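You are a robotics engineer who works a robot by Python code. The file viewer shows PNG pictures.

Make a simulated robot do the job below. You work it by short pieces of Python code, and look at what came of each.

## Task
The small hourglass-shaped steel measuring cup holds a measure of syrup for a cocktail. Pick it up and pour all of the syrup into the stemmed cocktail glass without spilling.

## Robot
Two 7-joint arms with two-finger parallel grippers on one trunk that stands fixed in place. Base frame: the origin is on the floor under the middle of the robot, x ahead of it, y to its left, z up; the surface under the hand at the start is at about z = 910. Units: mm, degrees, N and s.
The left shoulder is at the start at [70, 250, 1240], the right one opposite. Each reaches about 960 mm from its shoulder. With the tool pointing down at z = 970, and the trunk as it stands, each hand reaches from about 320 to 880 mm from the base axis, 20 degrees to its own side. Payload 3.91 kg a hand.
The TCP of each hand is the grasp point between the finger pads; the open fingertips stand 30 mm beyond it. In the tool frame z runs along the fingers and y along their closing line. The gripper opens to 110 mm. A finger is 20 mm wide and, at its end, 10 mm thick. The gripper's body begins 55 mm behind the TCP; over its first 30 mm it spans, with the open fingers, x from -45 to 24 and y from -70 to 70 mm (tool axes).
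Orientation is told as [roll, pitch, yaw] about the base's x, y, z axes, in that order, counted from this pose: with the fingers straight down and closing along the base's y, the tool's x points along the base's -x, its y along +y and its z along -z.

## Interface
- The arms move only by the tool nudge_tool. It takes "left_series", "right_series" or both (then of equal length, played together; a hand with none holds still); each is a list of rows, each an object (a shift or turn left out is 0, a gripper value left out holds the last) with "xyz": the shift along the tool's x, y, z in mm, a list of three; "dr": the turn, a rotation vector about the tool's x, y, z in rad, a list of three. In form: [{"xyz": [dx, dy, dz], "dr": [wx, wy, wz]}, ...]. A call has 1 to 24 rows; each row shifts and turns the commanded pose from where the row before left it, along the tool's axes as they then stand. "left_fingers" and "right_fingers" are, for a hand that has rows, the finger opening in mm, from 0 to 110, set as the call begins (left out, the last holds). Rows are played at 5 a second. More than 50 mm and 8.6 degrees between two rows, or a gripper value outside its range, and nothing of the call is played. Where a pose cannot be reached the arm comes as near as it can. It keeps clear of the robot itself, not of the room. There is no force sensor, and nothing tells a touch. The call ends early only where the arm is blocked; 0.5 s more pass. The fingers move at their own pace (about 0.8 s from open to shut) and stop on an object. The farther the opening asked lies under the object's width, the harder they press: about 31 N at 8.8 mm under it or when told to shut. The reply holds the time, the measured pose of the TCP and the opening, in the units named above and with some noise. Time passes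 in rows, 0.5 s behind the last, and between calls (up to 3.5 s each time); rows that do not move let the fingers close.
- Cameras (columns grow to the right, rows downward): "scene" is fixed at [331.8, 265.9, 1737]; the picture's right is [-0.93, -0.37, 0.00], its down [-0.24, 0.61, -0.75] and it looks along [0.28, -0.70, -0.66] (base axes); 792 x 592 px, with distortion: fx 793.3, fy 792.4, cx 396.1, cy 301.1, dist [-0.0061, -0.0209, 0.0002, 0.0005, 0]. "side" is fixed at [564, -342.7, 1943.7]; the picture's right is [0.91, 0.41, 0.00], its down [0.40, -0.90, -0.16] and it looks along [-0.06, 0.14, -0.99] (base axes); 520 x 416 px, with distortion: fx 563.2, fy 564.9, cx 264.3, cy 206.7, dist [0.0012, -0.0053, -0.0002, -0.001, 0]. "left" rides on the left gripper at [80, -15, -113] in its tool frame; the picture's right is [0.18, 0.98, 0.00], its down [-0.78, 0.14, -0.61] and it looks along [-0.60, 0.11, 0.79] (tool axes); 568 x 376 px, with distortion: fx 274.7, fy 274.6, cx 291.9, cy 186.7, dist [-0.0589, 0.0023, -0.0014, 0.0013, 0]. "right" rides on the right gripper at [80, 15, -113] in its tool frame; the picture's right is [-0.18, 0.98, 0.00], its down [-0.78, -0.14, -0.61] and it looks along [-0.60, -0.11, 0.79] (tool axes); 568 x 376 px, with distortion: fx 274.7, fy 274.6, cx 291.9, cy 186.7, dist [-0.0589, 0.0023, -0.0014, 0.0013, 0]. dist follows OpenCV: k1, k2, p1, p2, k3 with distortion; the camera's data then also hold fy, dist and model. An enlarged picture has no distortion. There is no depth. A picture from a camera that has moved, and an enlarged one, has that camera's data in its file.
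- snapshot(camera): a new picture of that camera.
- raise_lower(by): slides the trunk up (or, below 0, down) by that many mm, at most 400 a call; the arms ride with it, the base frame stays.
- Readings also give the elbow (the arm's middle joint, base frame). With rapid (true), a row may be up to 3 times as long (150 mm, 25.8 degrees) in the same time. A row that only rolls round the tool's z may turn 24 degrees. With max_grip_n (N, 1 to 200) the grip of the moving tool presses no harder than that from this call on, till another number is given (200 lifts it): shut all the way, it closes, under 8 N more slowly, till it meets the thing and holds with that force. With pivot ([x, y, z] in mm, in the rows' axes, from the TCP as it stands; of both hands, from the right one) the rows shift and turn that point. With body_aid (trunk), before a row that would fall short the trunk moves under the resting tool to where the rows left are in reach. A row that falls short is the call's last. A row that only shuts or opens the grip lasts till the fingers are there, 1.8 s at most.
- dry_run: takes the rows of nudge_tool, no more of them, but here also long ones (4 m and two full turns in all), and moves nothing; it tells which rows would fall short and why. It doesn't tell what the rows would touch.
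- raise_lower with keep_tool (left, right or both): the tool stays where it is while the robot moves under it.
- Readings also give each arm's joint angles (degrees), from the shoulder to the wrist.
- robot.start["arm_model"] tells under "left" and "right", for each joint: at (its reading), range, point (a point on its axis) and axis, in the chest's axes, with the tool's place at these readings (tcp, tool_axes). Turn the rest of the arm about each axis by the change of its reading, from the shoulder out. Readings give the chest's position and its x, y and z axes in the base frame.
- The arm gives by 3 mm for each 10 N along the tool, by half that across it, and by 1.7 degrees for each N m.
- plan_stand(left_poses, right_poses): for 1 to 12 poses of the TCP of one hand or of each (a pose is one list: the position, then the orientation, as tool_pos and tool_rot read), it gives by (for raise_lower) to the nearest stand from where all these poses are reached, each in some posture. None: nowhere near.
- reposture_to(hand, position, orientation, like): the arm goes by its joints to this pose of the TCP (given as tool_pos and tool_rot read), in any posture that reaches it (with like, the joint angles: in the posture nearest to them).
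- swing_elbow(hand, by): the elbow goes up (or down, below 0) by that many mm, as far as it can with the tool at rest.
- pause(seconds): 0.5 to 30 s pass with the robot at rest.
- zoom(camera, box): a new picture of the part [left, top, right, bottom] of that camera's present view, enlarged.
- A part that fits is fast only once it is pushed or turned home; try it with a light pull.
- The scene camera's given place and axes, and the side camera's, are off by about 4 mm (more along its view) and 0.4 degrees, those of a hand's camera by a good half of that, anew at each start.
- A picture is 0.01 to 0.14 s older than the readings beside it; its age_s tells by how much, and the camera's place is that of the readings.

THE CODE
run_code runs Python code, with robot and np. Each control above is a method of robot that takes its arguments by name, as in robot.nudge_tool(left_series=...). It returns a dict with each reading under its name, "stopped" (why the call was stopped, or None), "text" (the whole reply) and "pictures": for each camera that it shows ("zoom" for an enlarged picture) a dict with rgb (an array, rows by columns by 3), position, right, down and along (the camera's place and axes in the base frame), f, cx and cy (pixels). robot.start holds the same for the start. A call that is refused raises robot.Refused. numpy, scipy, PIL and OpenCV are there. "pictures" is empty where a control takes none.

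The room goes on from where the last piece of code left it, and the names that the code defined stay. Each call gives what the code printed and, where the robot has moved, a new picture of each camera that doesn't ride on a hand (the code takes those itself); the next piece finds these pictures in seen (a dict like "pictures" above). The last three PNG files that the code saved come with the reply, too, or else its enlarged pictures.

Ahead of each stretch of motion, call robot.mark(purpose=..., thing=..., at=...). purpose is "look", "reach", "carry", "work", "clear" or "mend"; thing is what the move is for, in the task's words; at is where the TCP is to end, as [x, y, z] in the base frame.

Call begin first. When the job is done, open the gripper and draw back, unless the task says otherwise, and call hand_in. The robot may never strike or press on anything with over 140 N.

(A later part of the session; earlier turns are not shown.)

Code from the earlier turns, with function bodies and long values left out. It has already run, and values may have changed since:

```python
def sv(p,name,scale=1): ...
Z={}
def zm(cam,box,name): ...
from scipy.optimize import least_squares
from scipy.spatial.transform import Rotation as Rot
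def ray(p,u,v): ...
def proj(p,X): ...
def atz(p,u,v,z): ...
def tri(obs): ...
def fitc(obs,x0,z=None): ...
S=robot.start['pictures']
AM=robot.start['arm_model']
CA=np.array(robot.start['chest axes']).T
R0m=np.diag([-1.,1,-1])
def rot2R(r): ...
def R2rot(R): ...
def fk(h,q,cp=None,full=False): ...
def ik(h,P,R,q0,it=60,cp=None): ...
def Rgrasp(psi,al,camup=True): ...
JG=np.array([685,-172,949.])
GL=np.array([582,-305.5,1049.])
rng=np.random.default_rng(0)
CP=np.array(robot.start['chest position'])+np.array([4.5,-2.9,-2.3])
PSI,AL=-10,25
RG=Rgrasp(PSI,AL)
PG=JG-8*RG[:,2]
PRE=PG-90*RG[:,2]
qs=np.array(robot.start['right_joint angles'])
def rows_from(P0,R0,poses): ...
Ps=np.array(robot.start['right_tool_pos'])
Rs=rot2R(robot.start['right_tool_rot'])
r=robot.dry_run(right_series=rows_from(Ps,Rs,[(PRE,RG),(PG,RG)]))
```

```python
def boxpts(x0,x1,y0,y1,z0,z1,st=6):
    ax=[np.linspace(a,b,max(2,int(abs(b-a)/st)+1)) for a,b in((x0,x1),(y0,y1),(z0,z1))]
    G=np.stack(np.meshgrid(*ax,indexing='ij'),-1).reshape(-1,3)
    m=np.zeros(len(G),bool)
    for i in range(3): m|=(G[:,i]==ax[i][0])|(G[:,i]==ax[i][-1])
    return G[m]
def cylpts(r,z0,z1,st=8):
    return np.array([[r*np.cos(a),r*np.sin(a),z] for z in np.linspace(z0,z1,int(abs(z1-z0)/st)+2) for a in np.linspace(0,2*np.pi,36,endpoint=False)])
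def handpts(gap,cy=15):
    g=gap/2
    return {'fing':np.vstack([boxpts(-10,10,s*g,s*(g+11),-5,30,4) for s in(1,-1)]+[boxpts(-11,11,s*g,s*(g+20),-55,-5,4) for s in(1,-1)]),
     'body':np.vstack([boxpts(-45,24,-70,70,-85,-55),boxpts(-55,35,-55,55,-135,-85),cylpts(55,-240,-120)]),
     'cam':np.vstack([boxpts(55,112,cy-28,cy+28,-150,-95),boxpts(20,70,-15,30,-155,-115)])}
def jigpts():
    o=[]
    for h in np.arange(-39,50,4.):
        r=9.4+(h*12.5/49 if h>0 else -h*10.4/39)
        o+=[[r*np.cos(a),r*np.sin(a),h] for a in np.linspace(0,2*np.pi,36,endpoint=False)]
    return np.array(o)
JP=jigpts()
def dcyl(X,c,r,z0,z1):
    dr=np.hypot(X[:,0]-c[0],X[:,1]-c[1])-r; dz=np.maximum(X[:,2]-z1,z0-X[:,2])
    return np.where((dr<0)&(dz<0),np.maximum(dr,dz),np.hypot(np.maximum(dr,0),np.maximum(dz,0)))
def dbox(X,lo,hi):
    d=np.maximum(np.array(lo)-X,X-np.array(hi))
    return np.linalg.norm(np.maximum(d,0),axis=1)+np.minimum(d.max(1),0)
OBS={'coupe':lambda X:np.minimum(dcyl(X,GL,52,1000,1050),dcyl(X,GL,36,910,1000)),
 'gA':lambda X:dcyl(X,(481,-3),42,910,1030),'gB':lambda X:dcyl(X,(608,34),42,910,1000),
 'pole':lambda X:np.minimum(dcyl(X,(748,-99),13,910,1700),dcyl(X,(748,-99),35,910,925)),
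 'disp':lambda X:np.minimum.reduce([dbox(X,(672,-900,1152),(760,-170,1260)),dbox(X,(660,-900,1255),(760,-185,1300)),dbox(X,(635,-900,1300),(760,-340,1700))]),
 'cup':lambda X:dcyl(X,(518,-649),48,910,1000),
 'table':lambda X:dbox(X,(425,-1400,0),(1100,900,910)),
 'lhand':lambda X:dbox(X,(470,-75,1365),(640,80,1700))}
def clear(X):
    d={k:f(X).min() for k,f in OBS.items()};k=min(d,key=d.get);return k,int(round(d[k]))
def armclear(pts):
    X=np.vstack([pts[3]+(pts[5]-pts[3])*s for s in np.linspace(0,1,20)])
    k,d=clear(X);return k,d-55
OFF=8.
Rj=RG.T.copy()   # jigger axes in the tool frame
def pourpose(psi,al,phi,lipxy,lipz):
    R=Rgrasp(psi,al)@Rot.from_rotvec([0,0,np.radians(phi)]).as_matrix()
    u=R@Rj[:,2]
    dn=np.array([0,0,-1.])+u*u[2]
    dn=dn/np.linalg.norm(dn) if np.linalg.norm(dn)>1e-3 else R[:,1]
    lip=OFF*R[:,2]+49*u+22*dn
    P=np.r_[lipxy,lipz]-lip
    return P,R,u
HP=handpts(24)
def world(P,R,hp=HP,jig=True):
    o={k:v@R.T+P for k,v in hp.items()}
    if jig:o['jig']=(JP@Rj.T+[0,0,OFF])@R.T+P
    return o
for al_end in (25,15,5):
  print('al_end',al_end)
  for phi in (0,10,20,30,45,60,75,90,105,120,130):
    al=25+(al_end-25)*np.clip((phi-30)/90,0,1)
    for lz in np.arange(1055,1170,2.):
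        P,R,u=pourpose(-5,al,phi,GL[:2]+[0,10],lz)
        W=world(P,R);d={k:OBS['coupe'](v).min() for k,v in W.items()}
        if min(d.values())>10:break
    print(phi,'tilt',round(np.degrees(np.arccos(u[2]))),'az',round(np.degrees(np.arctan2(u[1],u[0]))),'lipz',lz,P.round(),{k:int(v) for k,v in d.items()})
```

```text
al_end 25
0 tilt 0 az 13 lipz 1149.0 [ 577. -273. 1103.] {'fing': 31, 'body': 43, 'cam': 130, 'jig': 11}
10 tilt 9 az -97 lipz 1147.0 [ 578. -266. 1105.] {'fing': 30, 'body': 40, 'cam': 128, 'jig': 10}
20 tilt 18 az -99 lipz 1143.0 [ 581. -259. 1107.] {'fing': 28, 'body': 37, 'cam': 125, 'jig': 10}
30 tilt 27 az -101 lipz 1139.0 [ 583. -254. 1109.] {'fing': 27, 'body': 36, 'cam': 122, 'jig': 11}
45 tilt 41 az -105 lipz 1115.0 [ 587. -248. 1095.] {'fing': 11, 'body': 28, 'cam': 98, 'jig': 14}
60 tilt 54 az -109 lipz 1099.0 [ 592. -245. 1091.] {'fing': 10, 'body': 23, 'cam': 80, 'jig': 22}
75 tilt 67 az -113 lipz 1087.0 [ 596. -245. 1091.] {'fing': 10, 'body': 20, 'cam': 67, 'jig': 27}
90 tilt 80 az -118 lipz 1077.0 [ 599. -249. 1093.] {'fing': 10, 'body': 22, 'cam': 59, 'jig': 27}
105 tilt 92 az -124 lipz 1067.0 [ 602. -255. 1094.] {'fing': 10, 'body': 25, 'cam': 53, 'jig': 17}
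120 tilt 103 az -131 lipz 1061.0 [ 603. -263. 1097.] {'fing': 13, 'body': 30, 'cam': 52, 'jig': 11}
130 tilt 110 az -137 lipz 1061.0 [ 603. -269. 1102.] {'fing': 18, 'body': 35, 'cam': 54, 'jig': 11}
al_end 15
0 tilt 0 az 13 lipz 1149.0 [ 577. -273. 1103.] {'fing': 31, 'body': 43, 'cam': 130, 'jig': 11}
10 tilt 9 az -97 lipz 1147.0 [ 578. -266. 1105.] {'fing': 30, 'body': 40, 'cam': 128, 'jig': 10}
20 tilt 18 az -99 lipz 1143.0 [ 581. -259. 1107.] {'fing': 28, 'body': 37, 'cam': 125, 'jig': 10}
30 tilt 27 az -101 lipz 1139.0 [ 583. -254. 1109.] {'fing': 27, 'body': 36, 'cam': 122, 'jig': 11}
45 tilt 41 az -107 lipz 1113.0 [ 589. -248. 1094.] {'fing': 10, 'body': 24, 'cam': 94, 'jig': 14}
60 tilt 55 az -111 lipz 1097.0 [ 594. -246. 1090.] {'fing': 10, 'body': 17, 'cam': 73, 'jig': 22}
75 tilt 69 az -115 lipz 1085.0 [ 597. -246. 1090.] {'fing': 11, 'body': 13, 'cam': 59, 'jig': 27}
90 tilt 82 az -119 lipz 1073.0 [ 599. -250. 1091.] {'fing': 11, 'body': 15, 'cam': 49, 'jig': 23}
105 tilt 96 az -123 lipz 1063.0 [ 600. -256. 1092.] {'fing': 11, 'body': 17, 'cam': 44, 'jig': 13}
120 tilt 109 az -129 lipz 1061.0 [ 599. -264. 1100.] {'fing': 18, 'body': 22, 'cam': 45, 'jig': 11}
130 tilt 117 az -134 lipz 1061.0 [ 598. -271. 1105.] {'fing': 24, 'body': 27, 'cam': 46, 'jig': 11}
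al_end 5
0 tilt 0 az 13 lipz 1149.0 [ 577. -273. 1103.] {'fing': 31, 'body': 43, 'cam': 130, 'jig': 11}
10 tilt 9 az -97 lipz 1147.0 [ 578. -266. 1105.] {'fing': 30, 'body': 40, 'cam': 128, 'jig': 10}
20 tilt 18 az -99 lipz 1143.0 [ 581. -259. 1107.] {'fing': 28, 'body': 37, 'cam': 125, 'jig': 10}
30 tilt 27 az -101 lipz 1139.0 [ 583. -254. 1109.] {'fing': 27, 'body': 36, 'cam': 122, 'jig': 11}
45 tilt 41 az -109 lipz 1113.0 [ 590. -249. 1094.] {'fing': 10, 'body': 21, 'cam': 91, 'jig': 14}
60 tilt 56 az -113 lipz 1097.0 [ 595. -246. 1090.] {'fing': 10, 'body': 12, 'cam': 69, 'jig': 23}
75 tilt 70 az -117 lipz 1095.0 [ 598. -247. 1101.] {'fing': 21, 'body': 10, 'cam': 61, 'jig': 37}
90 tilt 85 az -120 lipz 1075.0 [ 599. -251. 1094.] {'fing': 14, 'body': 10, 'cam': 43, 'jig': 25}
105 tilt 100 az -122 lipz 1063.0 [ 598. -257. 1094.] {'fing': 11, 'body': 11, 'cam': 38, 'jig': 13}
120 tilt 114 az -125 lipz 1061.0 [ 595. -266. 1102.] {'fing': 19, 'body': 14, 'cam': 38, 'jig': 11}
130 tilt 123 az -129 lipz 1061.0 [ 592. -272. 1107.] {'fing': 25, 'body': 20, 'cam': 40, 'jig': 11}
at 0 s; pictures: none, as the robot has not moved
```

```python
PSI,AL=-7,20
RG=Rgrasp(PSI,AL);Rj=RG.T.copy()
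PG=JG-OFF*RG[:,2]
PRE=PG-90*RG[:,2]
HO=handpts(70)
print('grasp',{k:clear(v) for k,v in world(PG,RG,HO,False).items()})
print('pre',{k:clear(v) for k,v in world(PRE,RG,HO,False).items()})
def track(h,poses,q,cp=None,hp=HO,jig=False,show=True):
    for P,R in poses:
        q,e=ik(h,P,R,q,cp=cp);pts=fk(h,q,cp,True)[2]
        if show: print('   ',P.round(),q.round(),round(e,1),'el',pts[3].round(),armclear(pts),min((clear(v)[::-1]+(k,) for k,v in world(P,R,hp,jig).items())))
    return q
for seed in ([45,38,-65,110,-12,-78,-100],[60,45,-85,110,-5,-80,-85]):
    print('seed')
    poses=[(PRE+[-30,0,110],RG),(PRE,RG),(PG,RG),(PG+[-30,0,100],RG)]+[pourpose(PSI,AL,phi,GL[:2]+[0,10],lz)[:2] for phi,lz in((0,1149),(45,1120),(90,1082),(128,1065))]
    track('right',poses,seed)
# joint-space moves to higher, nearer goals
for goal in ([540,-155,1100],[520,-160,1120],[500,-160,1130],[480,-160,1150],[540,-150,1200]):
  for al in (20,35,50):
    R=Rgrasp(PSI,al)
    q,e=ik('right',np.array(goal,float),R,[60,45,-85,120,-5,-90,-85])
    worst=(999,)
    for s in np.linspace(0,1,21):
        P,RR,pts,_=fk('right',qs+(q-qs)*s,full=True)
        worst=min(worst,min((clear(v)[::-1]+(k,round(s,2)) for k,v in world(P,RR,handpts(110),False).items())))
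    print(goal,al,q.round(),round(e,1),fk('right',q,full=True)[2][3].round(),worst)
```

```text
grasp {'fing': ('pole', 16), 'body': ('table', 18), 'cam': ('coupe', 50)}
pre {'fing': ('coupe', 39), 'body': ('coupe', 38), 'cam': ('coupe', 77)}
seed
    [ 564. -161. 1093.] [  50.   38.  -63.  134.   -4.  -98. -109.] 0.0 el [ 331. -484. 1035.] ('table', 101) (50, 'coupe', 'fing')
    [ 594. -161.  983.] [  42.   39.  -69.  122.  -15.  -84. -102.] 0.0 el [ 298. -487. 1002.] ('gA', 55) (38, 'coupe', 'body')
    [ 678. -171.  952.] [  45.   36.  -68.  107.  -13.  -73. -100.] 0.0 el [ 318. -472. 1006.] ('coupe', 41) (16, 'pole', 'fing')
    [ 648. -171. 1052.] [  51.   38.  -64.  119.   -4.  -83. -107.] 0.0 el [ 333. -485. 1038.] ('coupe', 64) (20, 'coupe', 'body')
    [ 577. -273. 1103.] [  48.   58.  -56.  135.    6.  -81. -106.] 0.0 el [ 252. -583. 1095.] ('coupe', 126) (33, 'coupe', 'fing')
    [ 587. -247. 1101.] [ 40.  48. -46. 133.   2. -85. -71.] 0.0 el [ 265. -538. 1030.] ('coupe', 118) (4, 'coupe', 'fing')
    [ 597. -248. 1101.] [ 30.  38. -32. 132.  -1. -84. -40.] 0.0 el [ 250. -489.  966.] ('coupe', 109) (-1, 'coupe', 'fing')
    [ 598. -269. 1109.] [ 23.  28. -18. 132.  -1. -83. -17.] 0.0 el [ 231. -437.  918.] ('table', 106) (14, 'coupe', 'fing')
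seed
    [ 564. -161. 1093.] [ 68.  42. -82. 134.   3. -98. -94.] 0.0 el [ 362. -507. 1123.] ('gA', 123) (50, 'coupe', 'fing')
    [ 594. -161.  983.] [ 59.  41. -88. 122.  -9. -88. -87.] 0.0 el [ 346. -501. 1079.] ('gA', 55) (38, 'coupe', 'body')
    [ 678. -171.  952.] [ 61.  39. -88. 107.  -8. -75. -86.] 0.0 el [ 359. -486. 1079.] ('coupe', 29) (16, 'pole', 'fing')
    [ 648. -171. 1052.] [ 67.  42. -83. 119.   1. -84. -93.] 0.0 el [ 364. -504. 1120.] ('coupe', 66) (20, 'coupe', 'body')
    [ 577. -273. 1103.] [ 69.  62. -80. 135.   7. -80. -94.] 0.0 el [ 267. -597. 1168.] ('coupe', 126) (33, 'coupe', 'fing')
    [ 587. -247. 1101.] [ 60.  56. -70. 133.   6. -84. -55.] 0.0 el [ 288. -573. 1124.] ('coupe', 122) (4, 'coupe', 'fing')
    [ 597. -248. 1101.] [ 50.  52. -58. 132.   4. -83. -18.] 0.0 el [ 280. -559. 1081.] ('coupe', 114) (-1, 'coupe', 'fing')
    [ 598. -269. 1109.] [ 41.  51. -45. 132.   5. -81.  12.] 0.0 el [ 257. -556. 1050.] ('coupe', 114) (14, 'coupe', 'fing')
[540, -155, 1100] 20 [  68.   41.  -81.  137.    3. -103.  -94.] 0.0 [ 366. -501. 1120.] (-3, 'disp', 'fing', np.float64(0.55))
[540, -155, 1100] 35 [  70.   41.  -75.  135.   24. -104.  -95.] 0.0 [ 374. -499. 1135.] (-18, 'disp', 'fing', np.float64(0.5))
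[540, -155, 1100] 50 [  72.   40.  -69.  130.   44. -104.  -97.] 0.0 [ 381. -495. 1147.] (-33, 'disp', 'fing', np.float64(0.5))
[520, -160, 1120] 20 [  69.   42.  -80.  141.    5. -106.  -94.] 0.0 [ 367. -504. 1128.] (-3, 'disp', 'fing', np.float64(0.5))
[520, -160, 1120] 35 [  71.   41.  -72.  139.   27. -107.  -95.] 0.0 [ 374. -501. 1143.] (-20, 'disp', 'fing', np.float64(0.55))
[520, -160, 1120] 50 [  74.   41.  -67.  133.   47. -108.  -96.] 0.0 [ 380. -498. 1155.] (-33, 'disp', 'fing', np.float64(0.55))
[500, -160, 1130] 20 [  70.   41.  -80.  144.    6. -110.  -94.] 1.1 [ 373. -500. 1134.] (-4, 'disp', 'fing', np.float64(0.5))
[500, -160, 1130] 35 [  72.   41.  -71.  142.   29. -111.  -94.] 0.0 [ 378. -498. 1145.] (-17, 'disp', 'fing', np.float64(0.55))
[500, -160, 1130] 50 [  74.   40.  -65.  136.   49. -111.  -94.] 0.0 [ 383. -496. 1157.] (-30, 'disp', 'fing', np.float64(0.55))
[480, -160, 1150] 20 [  87.   38.  -92.  144.   19. -114.  -81.] 18.6 [ 402. -483. 1222.] (-13, 'disp', 'fing', np.float64(0.5))
[480, -160, 1150] 35 [  78.   40.  -73.  144.   35. -114.  -90.] 2.0 [ 387. -496. 1177.] (-16, 'disp', 'fing', np.float64(0.6))
[480, -160, 1150] 50 [  76.   39.  -63.  139.   53. -115.  -92.] 0.0 [ 389. -491. 1166.] (-26, 'disp', 'fing', np.float64(0.6))
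[540, -150, 1200] 20 [  77.   38.  -72.  138.   18. -109.  -99.] 0.0 [ 394. -486. 1173.] (-28, 'disp', 'fing', np.float64(0.6))
[540, -150, 1200] 35 [  80.   37.  -65.  134.   38. -111.  -99.] 0.0 [ 400. -481. 1187.] (-40, 'disp', 'fing', np.float64(0.6))
[540, -150, 1200] 50 [  81.   36.  -61.  127.   56. -113.  -99.] 0.0 [ 406. -475. 1198.] (-52, 'disp', 'fing', np.float64(0.6))
at 0 s; pictures: none, as the robot has not moved
```

```python
def bez(C,s):
    C=np.array(C,float)
    while len(C)>1: C=C[:-1]*(1-s)+C[1:]*s
    return C[0]
PRE=PG-100*RG[:,2]
qg,e=ik('right',PRE,RG,[59,41,-88,122,-9,-88,-87]);print(qg.round(),PRE)
Ps=fk('right',qs)[0];print(Ps)
def design(C,n=60,ws=1.0):
    out=[];q=qs.copy()
    for s in np.linspace(0,1,n+1):
        P=bez(C,s);w=s**ws
        ql=qs+(qg-qs)*w
        def res(x):
            qq=np.r_[x,ql[4:]]
            return np.r_[(fk('right',qq)[0]-P)*5,(x-ql[:4])*0.1]
        x=least_squares(res,q[:4]).x;q=np.r_[x,ql[4:]]
        out.append((q.copy(),)+fk('right',q))
    return out
C=[Ps,[490,-330,1210],PRE-130*RG[:,2]+[20,-20,40],PRE]
D=design(C)
ang=[np.degrees(Rot.from_matrix(a[2].T@b[2]).magnitude()) for a,b in zip(D[:-1],D[1:])]
print('turn',sum(ang))
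for q,P,R in D[::5]:
    pts=fk('right',q,full=True)[2]
    print(P.round(),q.round(),R[:,2].round(2),'el',pts[3].round(),'wr',pts[5].round(),armclear(pts),min((clear(v)[::-1]+(k,) for k,v in world(P,R,HO,False).items())))
print('min-norm track')
q=qs
for i,(qq,P,R) in enumerate(D):
    q,e=ik('right',P,R,q)
    if i%5==0:print(q.round(),round(e,1),fk('right',q,full=True)[2][3].round())
```

```text
[ 59.  41. -88. 124. -10. -89. -88.] [ 584.2696642  -159.63186995  985.93817548]
[ 487.88794219 -452.91330478 1300.13434458]
turn 208.89558749026514
[ 488. -453. 1300.] [ -12.  124.   25.  101.  -56.   93. -157.] [ 0. -0. -1.] el [ 141. -580. 1458.] wr [ 487. -453. 1490.] ('disp', 93) (92, 'disp', 'body')
[ 488. -421. 1277.] [  -5.  118.   19.  108.  -52.   78. -151.] [ 0.18  0.22 -0.96] el [ 111. -602. 1430.] wr [ 454. -464. 1459.] ('disp', 126) (105, 'disp', 'body')
[ 489. -389. 1251.] [   2.  111.   10.  114.  -48.   63. -146.] [ 0.32  0.46 -0.83] el [  89. -625. 1384.] wr [ 427. -477. 1408.] ('disp', 153) (114, 'disp', 'body')
[ 490. -356. 1225.] [  10.  106.   -1.  120.  -44.   47. -140.] [ 0.42  0.63 -0.65] el [  77. -638. 1346.] wr [ 410. -476. 1349.] ('disp', 170) (115, 'disp', 'body')
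[ 491. -323. 1197.] [  14.  101.  -12.  126.  -40.   32. -134.] [ 0.5   0.73 -0.47] el [  77. -646. 1311.] wr [ 397. -462. 1287.] ('disp', 183) (98, 'coupe', 'fing')
[ 494. -292. 1169.] [  18.   94.  -23.  130.  -37.   17. -128.] [ 0.58  0.77 -0.28] el [  86. -652. 1266.] wr [ 385. -437. 1223.] ('coupe', 199) (75, 'coupe', 'fing')
[ 499. -262. 1141.] [  21.   87.  -34.  134.  -33.    2. -122.] [ 0.67  0.73 -0.13] el [ 103. -651. 1213.] wr [ 372. -402. 1166.] ('coupe', 158) (73, 'coupe', 'fing')
[ 506. -235. 1113.] [  26.   79.  -44.  136.  -29.  -13. -117.] [ 0.76  0.65 -0.05] el [ 127. -642. 1162.] wr [ 361. -358. 1123.] ('coupe', 134) (57, 'coupe', 'body')
[ 515. -211. 1085.] [  31.   71.  -54.  137.  -25.  -28. -111.] [ 0.84  0.54 -0.05] el [ 159. -626. 1120.] wr [ 355. -312. 1095.] ('coupe', 126) (28, 'coupe', 'body')
[ 527. -190. 1058.] [  37.   64.  -64.  137.  -21.  -44. -105.] [ 0.9   0.41 -0.11] el [ 198. -604. 1090.] wr [ 355. -268. 1080.] ('coupe', 125) (21, 'coupe', 'fing')
[ 542. -175. 1032.] [ 44.  57. -72. 135. -17. -59. -99.] [ 0.94  0.27 -0.21] el [ 243. -577. 1073.] wr [ 363. -226. 1071.] ('table', 118) (30, 'coupe', 'fing')
[ 561. -164. 1008.] [ 52.  49. -80. 131. -14. -74. -93.] [ 0.95  0.1  -0.29] el [ 293. -543. 1069.] wr [ 381. -183. 1064.] ('table', 105) (36, 'coupe', 'fing')
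[ 584. -160.  986.] [ 59.  41. -88. 124. -10. -89. -88.] [ 0.93 -0.11 -0.34] el [ 344. -502. 1078.] wr [ 407. -138. 1051.] ('gA', 59) (35, 'gA', 'body')
min-norm track
[ -12.  124.   25.  101.  -56.   93. -157.] 0.0 [ 141. -580. 1458.]
[  -8.  114.   25.  108.  -55.   81. -149.] 0.0 [ 119. -613. 1407.]
[  -6.  103.   24.  114.  -55.   70. -140.] 0.0 [ 103. -640. 1334.]
[  -5.   93.   22.  120.  -58.   58. -129.] 0.0 [  96. -652. 1262.]
[  -8.   85.   20.  126.  -61.   46. -117.] 0.0 [  90. -651. 1204.]
[ -11.   81.   13.  130.  -64.   28. -105.] 0.0 [  84. -649. 1178.]
[  6.  84. -17. 134. -67.   4. -89.] 0.0 [  99. -650. 1196.]
[  45.   81.  -65.  136.  -41.  -16. -103.] 0.0 [ 136. -645. 1188.]
[  44.   73.  -69.  137.  -31.  -31. -102.] 0.0 [ 172. -631. 1147.]
[  43.   65.  -70.  137.  -23.  -45. -101.] 0.0 [ 207. -607. 1105.]
[  42.   56.  -70.  135.  -17.  -58. -100.] 0.0 [ 240. -575. 1067.]
[  42.   48.  -70.  131.  -14.  -72. -100.] 0.0 [ 271. -536. 1033.]
[  43.   39.  -70.  124.  -15.  -86. -101.] 0.0 [ 299. -490. 1005.]
at 0 s; pictures: none, as the robot has not moved
```

```python
C=[Ps,[490,-300,1260],[495,-150,1170],PRE-90*RG[:,2]+[10,10,10],PRE]
D=design(C,n=120)
ang=np.array([np.degrees(Rot.from_matrix(a[2].T@b[2]).magnitude()) for a,b in zip(D[:-1],D[1:])]);cum=np.r_[0,ang.cumsum()]
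print('turn',cum[-1])
for i in range(0,121,10):
    q,P,R=D[i];pts=fk('right',q,full=True)[2]
    print(round(cum[i]),P.round(),q.round(),R[:,2].round(2),'el',pts[3].round(),armclear(pts),min((clear(v)[::-1]+(k,) for k,v in world(P,R,HO,False).items())))
from scipy.spatial.transform import Slerp
def at_cum(c):
    sl=Slerp(cum,Rot.from_matrix([d[2] for d in D]));PP=np.array([d[1] for d in D])
    return np.array([np.interp(c,cum,PP[:,k]) for k in range(3)]),sl(c).as_matrix()
Ps_=np.array(robot.start['right_tool_pos'])
poses=[at_cum(c) for c in np.linspace(0,cum[-1],21)[1:]]
base=rows_from(Ps_,Rs,poses)
print(robot.dry_run(right_series=base+rows_from(*poses[-1],[(PG,RG)]))['text'])
for roll in (-50,-70,-90,-110,150,230,260,290):
    print(roll,robot.dry_run(right_series=base+[{'dr':[0,0,np.radians(roll)/2]}]*2)['text'][:200])
```

```text
turn 140.92285657416232
0 [ 488. -453. 1300.] [ -12.  124.   25.  101.  -56.   93. -157.] [ 0. -0. -1.] el [ 141. -580. 1458.] ('disp', 93) (92, 'disp', 'body')
16 [ 489. -402. 1285.] [  -7.  120.   22.  109.  -52.   78. -151.] [ 0.18  0.2  -0.96] el [ 119. -595. 1441.] ('disp', 126) (107, 'disp', 'body')
32 [ 490. -354. 1265.] [  -5.  115.   20.  116.  -48.   63. -146.] [ 0.3   0.42 -0.86] el [ 109. -612. 1411.] ('disp', 147) (116, 'disp', 'body')
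48 [ 492. -309. 1242.] [  -6.  112.   17.  122.  -44.   47. -140.] [ 0.36  0.6  -0.72] el [ 111. -622. 1389.] ('disp', 157) (118, 'disp', 'body')
61 [ 494. -268. 1215.] [ -11.  114.   16.  126.  -40.   32. -134.] [ 0.4   0.67 -0.62] el [ 127. -617. 1396.] ('disp', 162) (115, 'coupe', 'fing')
72 [ 498. -233. 1185.] [ -18.  119.   16.  130.  -37.   17. -128.] [ 0.44  0.69 -0.57] el [ 157. -599. 1422.] ('disp', 166) (95, 'coupe', 'fing')
82 [ 503. -204. 1153.] [ -26.  127.   16.  133.  -33.    2. -122.] [ 0.5   0.67 -0.55] el [ 198. -571. 1447.] ('disp', 176) (88, 'coupe', 'body')
91 [ 509. -182. 1120.] [ -33.  134.   17.  135.  -29.  -13. -117.] [ 0.56  0.63 -0.53] el [ 246. -535. 1464.] ('coupe', 159) (75, 'coupe', 'body')
101 [ 518. -166. 1088.] [ -41.  142.   17.  136.  -25.  -28. -111.] [ 0.64  0.57 -0.52] el [ 297. -494. 1468.] ('coupe', 137) (70, 'coupe', 'body')
110 [ 529. -157. 1056.] [ -48.  150.   18.  136.  -21.  -44. -105.] [ 0.72  0.49 -0.49] el [ 346. -448. 1459.] ('coupe', 121) (62, 'coupe', 'body')
119 [ 544. -153. 1027.] [-55. 158.  18. 134. -17. -59. -99.] [ 0.81  0.4  -0.43] el [ 390. -399. 1438.] ('coupe', 111) (49, 'coupe', 'body')
129 [ 562. -154. 1003.] [-61. 165.  16. 130. -14. -74. -93.] [ 0.9   0.3  -0.32] el [ 425. -348. 1408.] ('table', 104) (34, 'table', 'body')
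141 [ 584. -160.  986.] [-68. 173.  14. 124. -10. -89. -88.] [ 0.97  0.2  -0.16] el [ 451. -295. 1370.] ('table', 53) (5, 'table', 'body')
right hand would fall short: row 18, 19, 20, 21 (row 18: joint 1, 2 at its end (1 is at the shoulder); short by 4.0 mm and 1.0 degrees; another posture of the arm reaches the last pose; with body_aid the robot looks for a place from which the rows are in reach)
-50 right hand would fall short: row 18, 19, 20, 21, 22 (row 18: joint 1, 2 at its end (1 is at the shoulder); short by 4.0 mm and 1.0 degrees; another posture of the arm reaches the last pose; with body_
-70 right hand would fall short: row 18, 19, 20, 21, 22 (row 18: joint 1, 2 at its end (1 is at the shoulder); short by 4.0 mm and 1.0 degrees; another posture of the arm reaches the last pose; with body_
-90 right hand would fall short: row 18, 19, 20, 21, 22 (row 18: joint 1, 2 at its end (1 is at the shoulder); short by 4.0 mm and 1.0 degrees; another posture of the arm reaches the last pose; with body_
-110 right hand would fall short: row 18, 19, 20, 21, 22 (row 18: joint 1, 2 at its end (1 is at the shoulder); short by 4.0 mm and 1.0 degrees; another posture of the arm reaches the last pose; with body_
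150 right hand would fall short: row 18, 19, 20, 21, 22 (row 18: joint 1, 2 at its end (1 is at the shoulder); short by 4.0 mm and 1.0 degrees; another posture of the arm reaches the last pose; with body_
230 right hand would fall short: row 18, 19, 20, 21, 22 (row 18: joint 1, 2 at its end (1 is at the shoulder); short by 4.0 mm and 1.0 degrees; another posture of the arm reaches the last pose; with body_
260 right hand would fall short: row 18, 19, 20, 21, 22 (row 18: joint 1, 2 at its end (1 is at the shoulder); short by 4.0 mm and 1.0 degrees; another posture of the arm reaches the last pose; with body_
290 right hand would fall short: row 18, 19, 20, 21, 22 (row 18: joint 1, 2 at its end (1 is at the shoulder); short by 4.0 mm and 1.0 degrees; another posture of the arm reaches the last pose; with body_
at 0 s; pictures: scene, side
```

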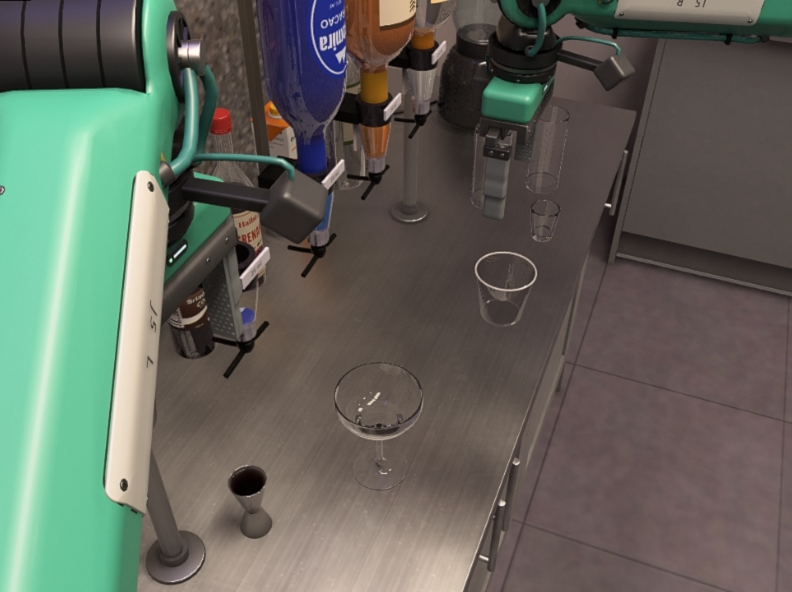

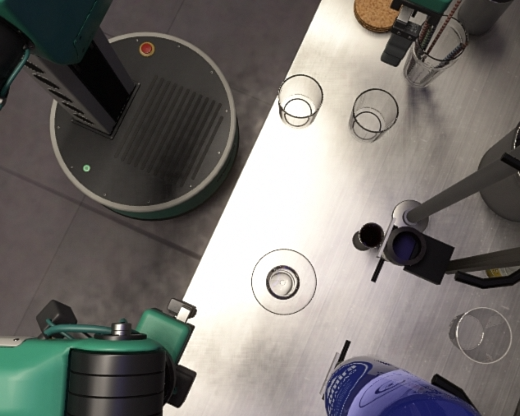

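```python
def design(C,n=60,wf=lambda s:s,qa=None,qb=None):
    qa=qs if qa is None else qa; qb=qg if qb is None else qb
    out=[]
    for s in np.linspace(0,1,n+1):
        P=bez(C,s);ql=qa+(qb-qa)*wf(s);q=ql.copy()
        for _ in range(30):
            p,r,pts,axs=fk('right',q,None,True)
            J=np.cross(axs,p-pts).T[:,:4]*np.pi/180
            d=q[:4]-ql[:4]
            new=ql[:4]+np.linalg.pinv(J)@(P-p+J@d)
            st=new-q[:4];q[:4]+=0.7*st
            if np.abs(st).max()<1e-3:break
        out.append((q.copy(),)+fk('right',q))
    return out
def report(D,step=10):
    global cum
    ang=np.array([np.degrees(Rot.from_matrix(a[2].T@b[2]).magnitude()) for a,b in zip(D[:-1],D[1:])]);cum=np.r_[0,ang.cumsum()]
    for i in range(0,len(D),step):
        q,P,R=D[i];pts=fk('right',q,full=True)[2]
        print(round(cum[i]),P.round(),q.round(),R[:,2].round(2),'el',pts[3].round(),armclear(pts),min((clear(v)[::-1]+(k,) for k,v in world(P,R,HO,False).items())))
C=[Ps,[500,-330,1260],[510,-170,1170],PRE-80*RG[:,2]+[10,0,20],PRE]
D=design(C,n=120);report(D)
poses=[at_cum(c) for c in np.linspace(0,cum[-1],21)[1:]]
base=rows_from(Ps_,Rs,poses)
print(robot.dry_run(right_series=base+rows_from(*poses[-1],[(PG,RG)]))['text'])
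for roll in (-50,-70,-90,-110,150,230,260,290):
    print(roll,robot.dry_run(right_series=base+[{'dr':[0,0,np.radians(roll)/2]}]*2)['text'][:150])
```

```text
0 [ 488. -453. 1300.] [ -12.  124.   25.  101.  -56.   93. -157.] [ 0. -0. -1.] el [ 141. -580. 1458.] ('disp', 93) (92, 'disp', 'body')
16 [ 492. -411. 1285.] [  -7.  120.   21.  108.  -52.   78. -151.] [ 0.19  0.2  -0.96] el [ 117. -597. 1438.] ('disp', 124) (103, 'disp', 'body')
34 [ 496. -368. 1265.] [  -4.  114.   18.  114.  -48.   63. -146.] [ 0.32  0.44 -0.84] el [ 105. -616. 1403.] ('disp', 144) (110, 'disp', 'body')
75 [ 500. -326. 1242.] [  15.   86.   -0.  120.  -44.   47. -140.] [ 0.43  0.83 -0.36] el [ 102. -651. 1213.] ('disp', 161) (114, 'disp', 'body')
91 [ 504. -287. 1215.] [  17.   84.  -11.  125.  -40.   32. -134.] [ 0.47  0.86 -0.21] el [ 107. -650. 1201.] ('disp', 170) (104, 'disp', 'body')
111 [ 508. -252. 1186.] [  20.   80.  -22.  129.  -37.   17. -128.] [ 0.54  0.84 -0.06] el [ 119. -645. 1173.] ('coupe', 159) (72, 'coupe', 'body')
130 [ 513. -222. 1155.] [  24.   75.  -34.  132.  -33.    2. -122.] [0.63 0.78 0.03] el [ 136. -636. 1141.] ('coupe', 123) (67, 'coupe', 'body')
149 [ 519. -198. 1123.] [  28.   70.  -45.  134.  -29.  -13. -117.] [0.73 0.68 0.05] el [ 158. -623. 1111.] ('coupe', 109) (51, 'coupe', 'body')
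166 [ 527. -180. 1090.] [  32.   65.  -55.  135.  -25.  -28. -111.] [0.83 0.56 0.  ] el [ 185. -607. 1087.] ('coupe', 110) (20, 'coupe', 'body')
181 [ 537. -167. 1059.] [  38.   60.  -64.  135.  -21.  -44. -105.] [ 0.9   0.43 -0.09] el [ 217. -588. 1071.] ('coupe', 117) (28, 'coupe', 'body')
195 [ 549. -160. 1030.] [ 44.  54. -72. 133. -17. -59. -99.] [ 0.94  0.28 -0.2 ] el [ 254. -566. 1064.] ('table', 112) (36, 'coupe', 'body')
207 [ 565. -158. 1005.] [ 52.  48. -80. 130. -14. -74. -93.] [ 0.95  0.1  -0.29] el [ 297. -538. 1066.] ('table', 102) (39, 'coupe', 'body')
220 [ 584. -160.  986.] [ 59.  41. -88. 124. -10. -89. -88.] [ 0.93 -0.11 -0.34] el [ 344. -502. 1078.] ('gA', 59) (35, 'gA', 'body')
right hand would fall short: row 11, 12, 13, 14, 15, 16, 17, 18, 19, 20, 21 (row 11: joint 1, 7 at its end (1 is at the shoulder); short by 23.0 mm and 11.0 degrees; another posture of the arm reaches the last pose; with body_aid the robot looks for a place from which the rows are in reach)
-50 right hand would fall short: row 11, 12, 13, 14, 15, 16, 17, 18, 19, 20, 21, 22 (row 11: joint 1, 7 at its end (1 is at the shoulder); short by 23.0 m
-70 right hand would fall short: row 11, 12, 13, 14, 15, 16, 17, 18, 19, 20, 21, 22 (row 11: joint 1, 7 at its end (1 is at the shoulder); short by 23.0 m
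-90 right hand would fall short: row 11, 12, 13, 14, 15, 16, 17, 18, 19, 20, 21, 22 (row 11: joint 1, 7 at its end (1 is at the shoulder); short by 23.0 m
-110 right hand would fall short: row 11, 12, 13, 14, 15, 16, 17, 18, 19, 20, 21, 22 (row 11: joint 1, 7 at its end (1 is at the shoulder); short by 23.0 m
150 right hand would fall short: row 11, 12, 13, 14, 15, 16, 17, 18, 19, 20, 21, 22 (row 11: joint 1, 7 at its end (1 is at the shoulder); short by 23.0 m
230 right hand would fall short: row 11, 12, 13, 14, 15, 16, 17, 18, 19, 20, 21, 22 (row 11: joint 1, 7 at its end (1 is at the shoulder); short by 23.0 m
260 right hand would fall short: row 11, 12, 13, 14, 15, 16, 17, 18, 19, 20, 21, 22 (row 11: joint 1, 7 at its end (1 is at the shoulder); short by 23.0 m
290 right hand would fall short: row 11, 12, 13, 14, 15, 16, 17, 18, 19, 20, 21, 22 (row 11: joint 1, 7 at its end (1 is at the shoulder); short by 23.0 m
at 0 s; pictures: scene, side
```

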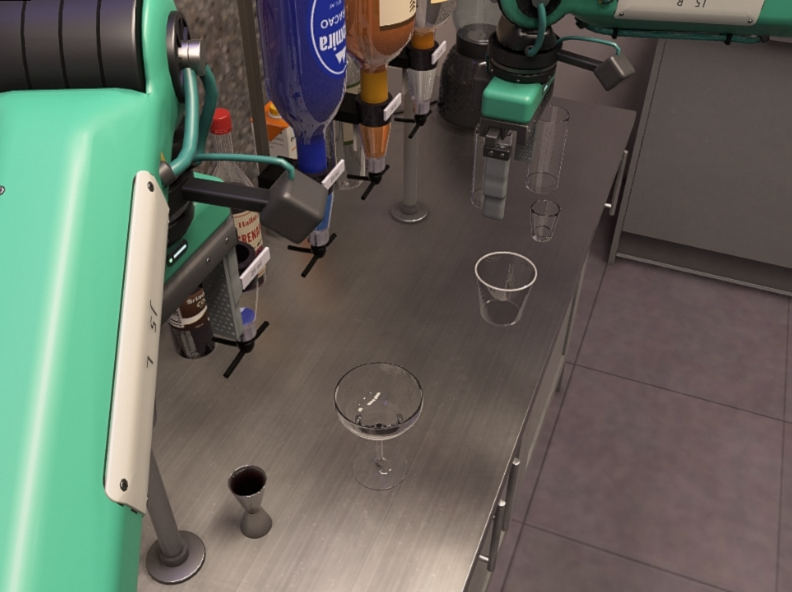

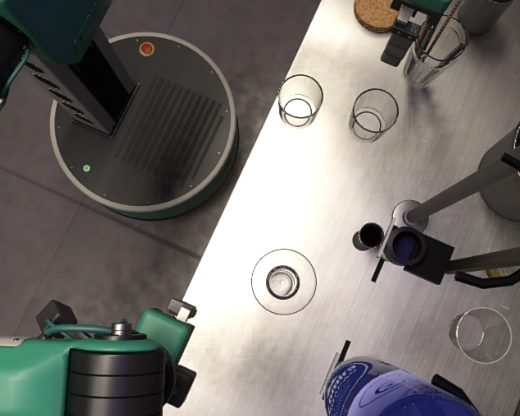

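```python
HC={k:v[::7] for k,v in handpts(110).items()}
HCa=np.vstack(list(HC.values()))
def pathclear(q,qa=qs,n=13):
    w=(999,)
    for s in np.linspace(0,1,n):
        P,RR,pts,_=fk('right',qa+(q-qa)*s,full=True)
        w=min(w,clear(HCa@RR.T+P)[::-1]+(round(float(s),2),))
    return w
res=[]
for x in (470,500,530):
  for y in (-200,-150):
    for z in (1060,1110):
      for psi in (0,20,40):
        for al in (20,0):
          for seed in ([40,38,-60,130,-12,-78,-100],[62,45,-88,130,-5,-80,-85],[90,36,-114,130,9,-80,-67]):
            R=Rgrasp(psi,al);q,e=ik('right',np.array([x,y,z],float),R,seed,it=25)
            if e>0.5 or q[3]>141:continue
            res.append((pathclear(q),(x,y,z),psi,al,q.round(),fk('right',q,full=True)[2][3].round()))
res.sort(key=lambda a:-a[0][0])
for r in res[:25]:print(r)
print()
for r in [r for r in res if r[2]<=20 and r[3]==20][:10]:print(r)
```

```text
((53, 'disp', 0.75), (530, -150, 1110), 40, 20, array([ 108.,   61., -123.,  136.,    3.,  -32.,  -88.]), array([ 274., -596., 1291.]))
((50, 'coupe', 1.0), (500, -200, 1110), 40, 20, array([  53.,   75.,  -63.,  140.,   32.,  -31., -131.]), array([ 176., -635., 1173.]))
((50, 'coupe', 1.0), (500, -200, 1110), 40, 20, array([  81.,   77.,  -94.,  140.,   22.,  -27., -117.]), array([ 186., -637., 1219.]))
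((50, 'coupe', 1.0), (500, -200, 1110), 40, 20, array([ 113.,   73., -129.,  140.,    5.,  -25.,  -96.]), array([ 200., -631., 1278.]))
((47, 'disp', 0.83), (530, -150, 1110), 40, 20, array([  81.,   65.,  -93.,  136.,   19.,  -34., -112.]), array([ 258., -608., 1209.]))
((45, 'coupe', 1.0), (530, -200, 1110), 40, 20, array([  84.,   74.,  -95.,  135.,   24.,  -25., -119.]), array([ 206., -631., 1221.]))
((45, 'coupe', 1.0), (530, -200, 1110), 40, 20, array([ 113.,   70., -128.,  135.,    5.,  -23.,  -94.]), array([ 219., -623., 1284.]))
((42, 'disp', 0.67), (530, -200, 1110), 40, 20, array([  57.,   72.,  -66.,  135.,   36.,  -30., -134.]), array([ 196., -628., 1169.]))
((41, 'coupe', 0.92), (500, -200, 1110), 40, 0, array([ 28.,  73., -48., 138., -28., -19., -86.]), array([ 149., -630., 1126.]))
((41, 'coupe', 0.58), (500, -150, 1110), 40, 0, array([ 37.,  65., -58., 139., -19., -28., -98.]), array([ 195., -606., 1094.]))
((37, 'coupe', 0.67), (530, -200, 1110), 20, 0, array([ 36.,  63., -57., 140., -23., -49., -97.]), array([ 199., -602., 1086.]))
((37, 'disp', 0.75), (530, -150, 1110), 40, 20, array([  57.,   63.,  -65.,  136.,   30.,  -39., -130.]), array([ 244., -602., 1138.]))
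((33, 'disp', 0.58), (530, -150, 1110), 20, 20, array([ 103.,   53., -118.,  141.,    6.,  -63.,  -80.]), array([ 324., -562., 1287.]))
((32, 'coupe', 0.67), (530, -200, 1110), 20, 0, array([ 64.,  67., -89., 140., -29., -54., -82.]), array([ 234., -612., 1162.]))
((31, 'coupe', 0.83), (500, -150, 1060), 40, 20, array([ 100.,   62., -126.,  139.,  -12.,  -36.,  -82.]), array([ 277., -598., 1262.]))
((31, 'coupe', 0.67), (530, -150, 1110), 20, 0, array([ 65.,  57., -90., 139., -26., -63., -86.]), array([ 286., -579., 1140.]))
((29, 'coupe', 0.67), (500, -200, 1110), 40, 0, array([ 58.,  77., -82., 138., -44., -25., -66.]), array([ 172., -637., 1181.]))
((29, 'coupe', 0.75), (530, -150, 1110), 20, 0, array([  40.,   54.,  -62.,  139.,  -22.,  -56., -103.]), array([ 243., -564., 1051.]))
((29, 'coupe', 0.92), (530, -150, 1110), 40, 0, array([  40.,   62.,  -58.,  135.,  -16.,  -25., -101.]), array([ 211., -599., 1090.]))
((28, 'coupe', 0.92), (500, -150, 1060), 40, 20, array([  49.,   65.,  -68.,  139.,   15.,  -37., -123.]), array([ 220., -607., 1120.]))
((28, 'coupe', 0.92), (500, -150, 1060), 40, 20, array([  73.,   66.,  -95.,  139.,    3.,  -35., -105.]), array([ 245., -611., 1184.]))
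((27, 'coupe', 0.58), (500, -150, 1110), 40, 0, array([ 62.,  68., -87., 139., -34., -33., -78.]), array([ 225., -616., 1161.]))
((27, 'coupe', 0.92), (530, -150, 1060), 20, 20, array([ 69.,  56., -90., 139.,  -0., -63., -97.]), array([ 297., -575., 1152.]))
((27, 'disp', 0.67), (530, -150, 1110), 20, 20, array([  75.,   57.,  -87.,  141.,   10.,  -66., -100.]), array([ 302., -577., 1176.]))
((27, 'coupe', 0.67), (530, -150, 1110), 20, 0, array([  94.,   52., -122.,  139.,  -28.,  -71.,  -68.]), array([ 333., -559., 1247.]))

((33, 'disp', 0.58), (530, -150, 1110), 20, 20, array([ 103.,   53., -118.,  141.,    6.,  -63.,  -80.]), array([ 324., -562., 1287.]))
((27, 'coupe', 0.92), (530, -150, 1060), 20, 20, array([ 69.,  56., -90., 139.,  -0., -63., -97.]), array([ 297., -575., 1152.]))
((27, 'disp', 0.67), (530, -150, 1110), 20, 20, array([  75.,   57.,  -87.,  141.,   10.,  -66., -100.]), array([ 302., -577., 1176.]))
((25, 'coupe', 0.83), (530, -150, 1060), 20, 20, array([  97.,   52., -122.,  139.,   -4.,  -64.,  -76.]), array([ 336., -555., 1260.]))
((24, 'coupe', 0.92), (530, -150, 1060), 20, 20, array([  44.,   53.,  -63.,  139.,    3.,  -64., -114.]), array([ 259., -561., 1061.]))
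((22, 'disp', 0.58), (530, -150, 1110), 20, 20, array([  50.,   52.,  -59.,  141.,   12.,  -69., -117.]), array([ 278., -559., 1079.]))
((12, 'disp', 0.67), (530, -150, 1060), 0, 20, array([ 66.,  45., -88., 138.,  -3., -93., -92.]), array([ 347., -520., 1117.]))
((11, 'coupe', 0.67), (530, -150, 1060), 0, 20, array([  42.,   40.,  -63.,  138.,   -9.,  -91., -110.]), array([ 295., -498., 1010.]))
((10, 'disp', 0.5), (530, -150, 1110), 0, 20, array([  48.,   39.,  -60.,  140.,   -2.,  -96., -113.]), array([ 322., -489., 1029.]))
((6, 'disp', 0.5), (530, -150, 1110), 0, 20, array([ 71.,  45., -84., 140.,   6., -96., -94.]), array([ 359., -519., 1143.]))
at 0 s; pictures: none, as the robot has not moved
```

```python
res=[]
for x in (490,510):
  for y in (-190,-160):
    for z in (1110,1140):
      for psi in (30,40):
        for al in (20,30):
          for seed in ([55,60,-65,138,20,-40,-120],[75,62,-88,138,15,-40,-105]):
            R=Rgrasp(psi,al);q,e=ik('right',np.array([x,y,z],float),R,seed,it=25)
            if e>0.5 or q[3]>141.5:continue
            res.append((pathclear(q),(x,y,z),psi,al,q.round(),fk('right',q,full=True)[2][3].round()))
res.sort(key=lambda a:-a[0][0])
for r in res[:16]:print(r)
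zm('scene',[250,0,480,300],'sd')
zm('side',[250,40,430,160],'dA')
```

```text
((62, 'disp', 0.75), (510, -160, 1110), 40, 20, array([  79.,   69.,  -91.,  139.,   19.,  -34., -113.]), array([ 236., -618., 1206.]))
((56, 'disp', 0.67), (510, -190, 1140), 40, 20, array([  86.,   74.,  -92.,  140.,   31.,  -30., -121.]), array([ 202., -632., 1228.]))
((55, 'disp', 0.67), (510, -160, 1140), 40, 20, array([  84.,   69.,  -91.,  140.,   27.,  -35., -116.]), array([ 236., -619., 1221.]))
((54, 'disp', 0.75), (510, -160, 1110), 40, 20, array([  58.,   67.,  -68.,  139.,   27.,  -38., -126.]), array([ 226., -614., 1154.]))
((52, 'coupe', 1.0), (510, -190, 1110), 40, 20, array([  58.,   73.,  -68.,  139.,   30.,  -32., -129.]), array([ 194., -629., 1173.]))
((52, 'coupe', 1.0), (510, -190, 1110), 40, 20, array([  80.,   74.,  -92.,  139.,   22.,  -29., -117.]), array([ 203., -631., 1214.]))
((51, 'disp', 0.67), (490, -190, 1110), 40, 30, array([  90.,   74.,  -97.,  141.,   42.,  -37., -129.]), array([ 208., -630., 1235.]))
((50, 'disp', 0.67), (510, -190, 1140), 40, 20, array([  64.,   73.,  -68.,  140.,   38.,  -34., -131.]), array([ 197., -630., 1185.]))
((46, 'disp', 0.67), (510, -160, 1140), 40, 20, array([  63.,   67.,  -68.,  140.,   34.,  -40., -128.]), array([ 231., -615., 1168.]))
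((43, 'disp', 0.67), (490, -190, 1110), 40, 30, array([  67.,   73.,  -72.,  141.,   46.,  -42., -137.]), array([ 203., -629., 1190.]))
((39, 'disp', 0.75), (510, -160, 1110), 40, 30, array([  89.,   66.,  -96.,  139.,   39.,  -40., -124.]), array([ 253., -611., 1233.]))
((37, 'disp', 0.67), (510, -190, 1110), 40, 30, array([  91.,   72.,  -98.,  138.,   43.,  -36., -130.]), array([ 219., -626., 1238.]))
((35, 'disp', 0.67), (510, -190, 1140), 40, 30, array([  96.,   72.,  -97.,  138.,   51.,  -37., -133.]), array([ 218., -627., 1249.]))
((33, 'disp', 0.67), (510, -190, 1110), 30, 30, array([  86.,   69.,  -92.,  141.,   33.,  -49., -116.]), array([ 237., -619., 1225.]))
((33, 'disp', 0.67), (510, -160, 1140), 40, 30, array([  94.,   67.,  -95.,  139.,   46.,  -41., -126.]), array([ 252., -612., 1248.]))
((32, 'disp', 0.58), (510, -160, 1110), 30, 30, array([  85.,   63.,  -92.,  141.,   31.,  -54., -112.]), array([ 273., -600., 1220.]))
sd (588, 792, 3) {'position': array([ 331.8,  265.9, 1737. ]), 'right': array([-0.9299, -0.3679,  0.    ]), 'down': array([-0.2422,  0.612 , -0.7528]), 'along': array([ 0.277 , -0.7   , -0.6582]), 'f': 1548.6, 'cx': 456.9, 'cy': 589.6, 'age_s': 0.073}
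dA (417, 520, 3) {'position': array([ 564. , -342.7, 1943.7]), 'right': array([0.9126, 0.4089, 0.    ]), 'down': array([ 0.4037, -0.901 , -0.1587]), 'along': array([-0.0649,  0.1448, -0.9873]), 'f': 1625.7, 'cx': 41.1, 'cy': 515.7, 'age_s': 0.084}
at 0 s; pictures: sd.png, dA.png
```

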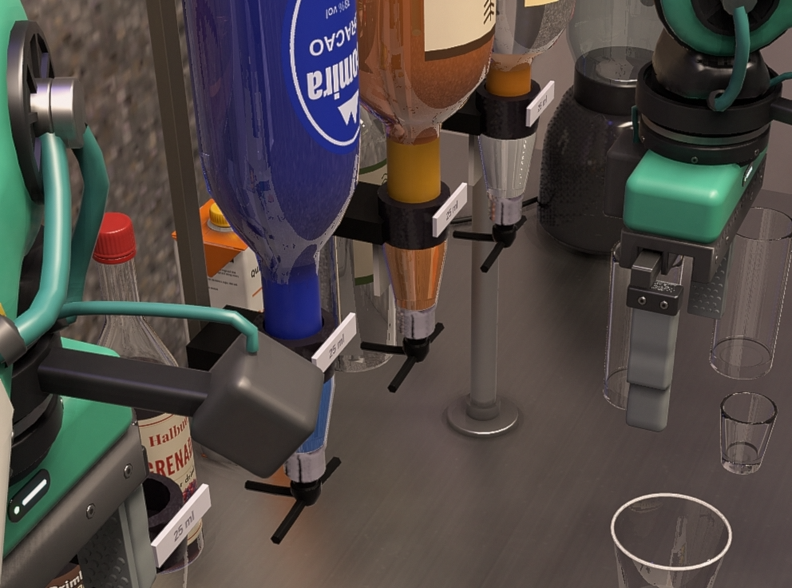

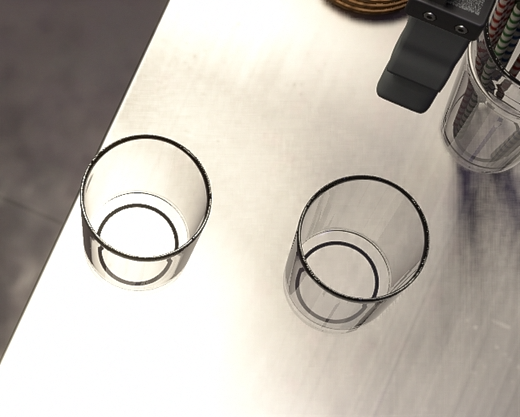

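```python
def state(r):
    global Pc,Rc,qc,last
    last=r;Pc=np.array(r['right_tool_pos']);Rc=rot2R(r['right_tool_rot']);qc=np.array(r['right_joint angles'])
    print('t',r['t'],'stopped',r['stopped'],'P',Pc,'rot',r['right_tool_rot'],'gap',r['right_finger_gap'],'\n q',qc,'el',r['right_elbow'],'chest',r['chest position'])
M=np.array([510,-160,1110.]);RM=Rgrasp(40,20)
robot.mark(purpose='reach',thing='steel measuring cup',at=PG.round(1).tolist())
r=robot.reposture_to(hand='right',position=M.tolist(),orientation=R2rot(RM).tolist(),like=[79,69,-91,139,19,-34,-113])
state(r);print(r['text'])
R1=robot.snapshot(camera='right')['pictures']['right'];sv(R1,'r1.png',2)
```

```text
t 4.9 stopped None P [ 511.1 -160.3 1109.6] rot [-0.5, 70.2, -140.2] gap 109.8 
 q [  78.3   69.   -89.4  139.4   20.3  -33.9 -114.6] el [233.8, -614.0, 1203.5] chest [4.0, -2.3, 1234.3]
t: 4.9
left_tool_pos: [582.9, 2.4, 1397.6]
left_tool_rot: [0.1, 0.1, 0.2]
left_finger_gap: 110.1
left_joint angles: [117.5, 9.4, -76.9, 66.6, -70.0, 115.6, -115.0]
left_elbow: [419.6, 299.1, 1425.0]
right_tool_pos: [511.1, -160.3, 1109.6]
right_tool_rot: [-0.5, 70.2, -140.2]
right_finger_gap: 109.8
right_joint angles: [78.3, 69.0, -89.4, 139.4, 20.3, -33.9, -114.6]
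right_elbow: [233.8, -614.0, 1203.5]
trunk travel left (down, up): [-675.0, 265.0]
chest position: [4.0, -2.3, 1234.3]
chest axes: [[1.0, 0.0, -0.0036], [0.0, 1.0, 0.0013], [0.0036, -0.0013, 1.0]]
at 5 s; pictures: scene, side, r1.png
```

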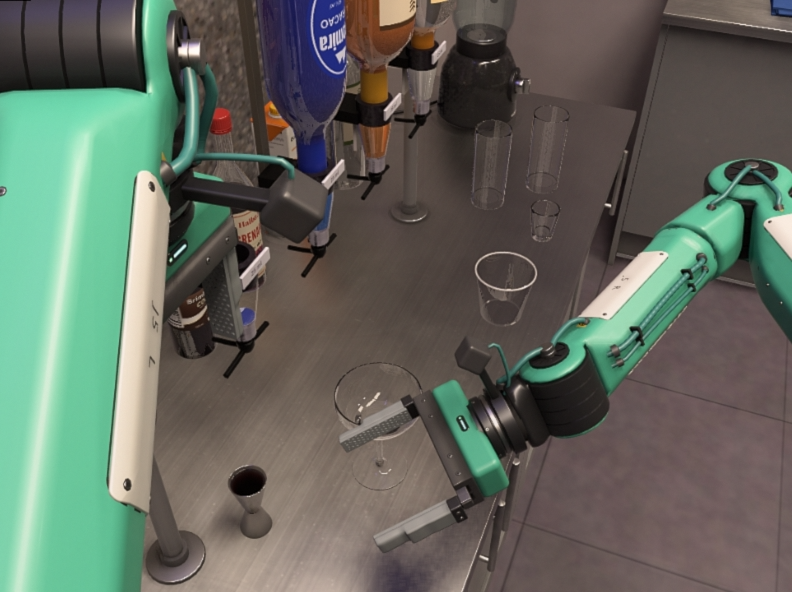

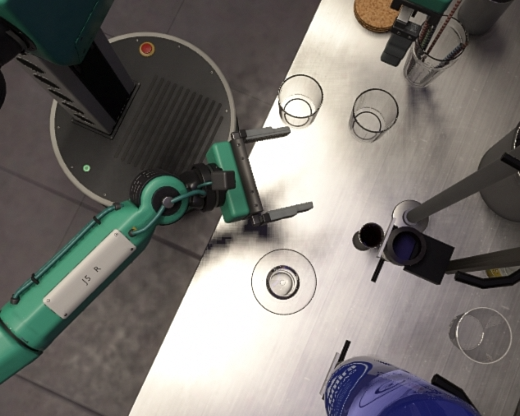

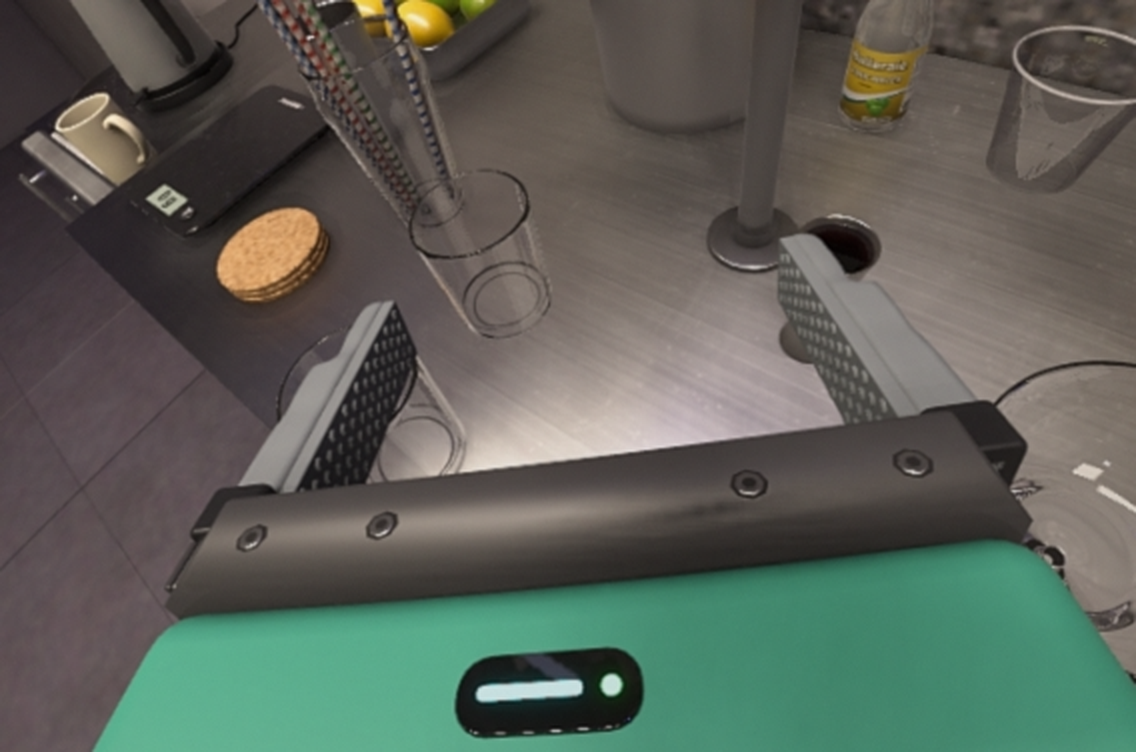

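```python
def ease(n):
    t=np.arange(1,n+1)/n;return t-np.sin(2*np.pi*t)/(2*np.pi)*0.85
PRE=PG-75*RG[:,2]
Cb=[M,M+[10,15,-40],PRE-60*RG[:,2]+[0,0,5],PRE]
poses=[]
for s in ease(14):
    w=min(1,s/0.9);w=1-(1-w)**1.4
    poses.append((bez(Cb,s),Rgrasp(40+(PSI-40)*w,20)))
CP=np.array(last['chest position'])+np.array([4.5,-2.9,-2.3])
q=track('right',poses,qc,hp=handpts(70))
rows=rows_from(M,RM,poses)
print(max(np.degrees(np.linalg.norm(r['dr'])) for r in rows))
rest=[(PG,RG),(PG+[-30,0,130],RG)]+[pourpose(PSI,AL,phi,GL[:2]+[0,10],lz)[:2] for phi,lz in((0,1149),(45,1125),(90,1090),(128,1065))]
print(robot.dry_run(right_series=rows+rows_from(*poses[-1],rest))['text'])
```

```text
[ 510. -159. 1108.] [  78.   68.  -89.  140.   20.  -36. -113.] 0.0 el [ 238. -617. 1198.] ('coupe', 148) (54, 'coupe', 'body')
    [ 511. -158. 1105.] [  77.   67.  -88.  140.   17.  -39. -111.] 0.0 el [ 243. -614. 1193.] ('coupe', 149) (55, 'coupe', 'body')
    [ 513. -157. 1100.] [  75.   66.  -88.  141.   14.  -44. -108.] 0.0 el [ 252. -609. 1185.] ('coupe', 150) (55, 'coupe', 'body')
    [ 516. -155. 1090.] [  72.   63.  -87.  141.    9.  -51. -104.] 0.0 el [ 266. -600. 1172.] ('coupe', 152) (57, 'coupe', 'body')
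    [ 522. -153. 1076.] [  69.   59.  -87.  141.    4.  -61. -100.] 0.0 el [ 284. -585. 1154.] ('coupe', 152) (60, 'coupe', 'fing')
    [ 530. -152. 1058.] [ 67.  54. -87. 139.  -0. -70. -97.] 0.0 el [ 304. -566. 1134.] ('coupe', 145) (56, 'coupe', 'fing')
    [ 542. -153. 1038.] [ 64.  50. -88. 136.  -4. -78. -94.] 0.0 el [ 320. -546. 1113.] ('gA', 129) (48, 'gA', 'body')
    [ 555. -155. 1019.] [ 62.  46. -88. 132.  -6. -84. -92.] 0.0 el [ 332. -528. 1096.] ('gA', 101) (42, 'gA', 'body')
    [ 570. -157. 1003.] [ 61.  43. -88. 128.  -8. -88. -90.] 0.0 el [ 340. -514. 1085.] ('gA', 78) (37, 'gA', 'body')
    [ 583. -159.  992.] [ 60.  42. -88. 125.  -8. -89. -89.] 0.0 el [ 345. -505. 1078.] ('gA', 63) (36, 'gA', 'body')
    [ 594. -161.  985.] [ 60.  41. -88. 123.  -9. -88. -88.] 0.0 el [ 346. -502. 1076.] ('gA', 55) (38, 'coupe', 'body')
    [ 601. -162.  980.] [ 60.  41. -88. 121.  -9. -87. -88.] 0.0 el [ 347. -501. 1075.] ('gA', 52) (34, 'coupe', 'body')
    [ 605. -162.  978.] [ 60.  41. -88. 121.  -9. -86. -88.] 0.0 el [ 347. -501. 1075.] ('gA', 51) (32, 'coupe', 'body')
    [ 608. -162.  977.] [ 60.  41. -88. 120.  -9. -86. -88.] 0.0 el [ 347. -500. 1075.] ('gA', 51) (31, 'coupe', 'body')
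7.311139015321147
every row is in reach
at 5 s; pictures: scene, side
```

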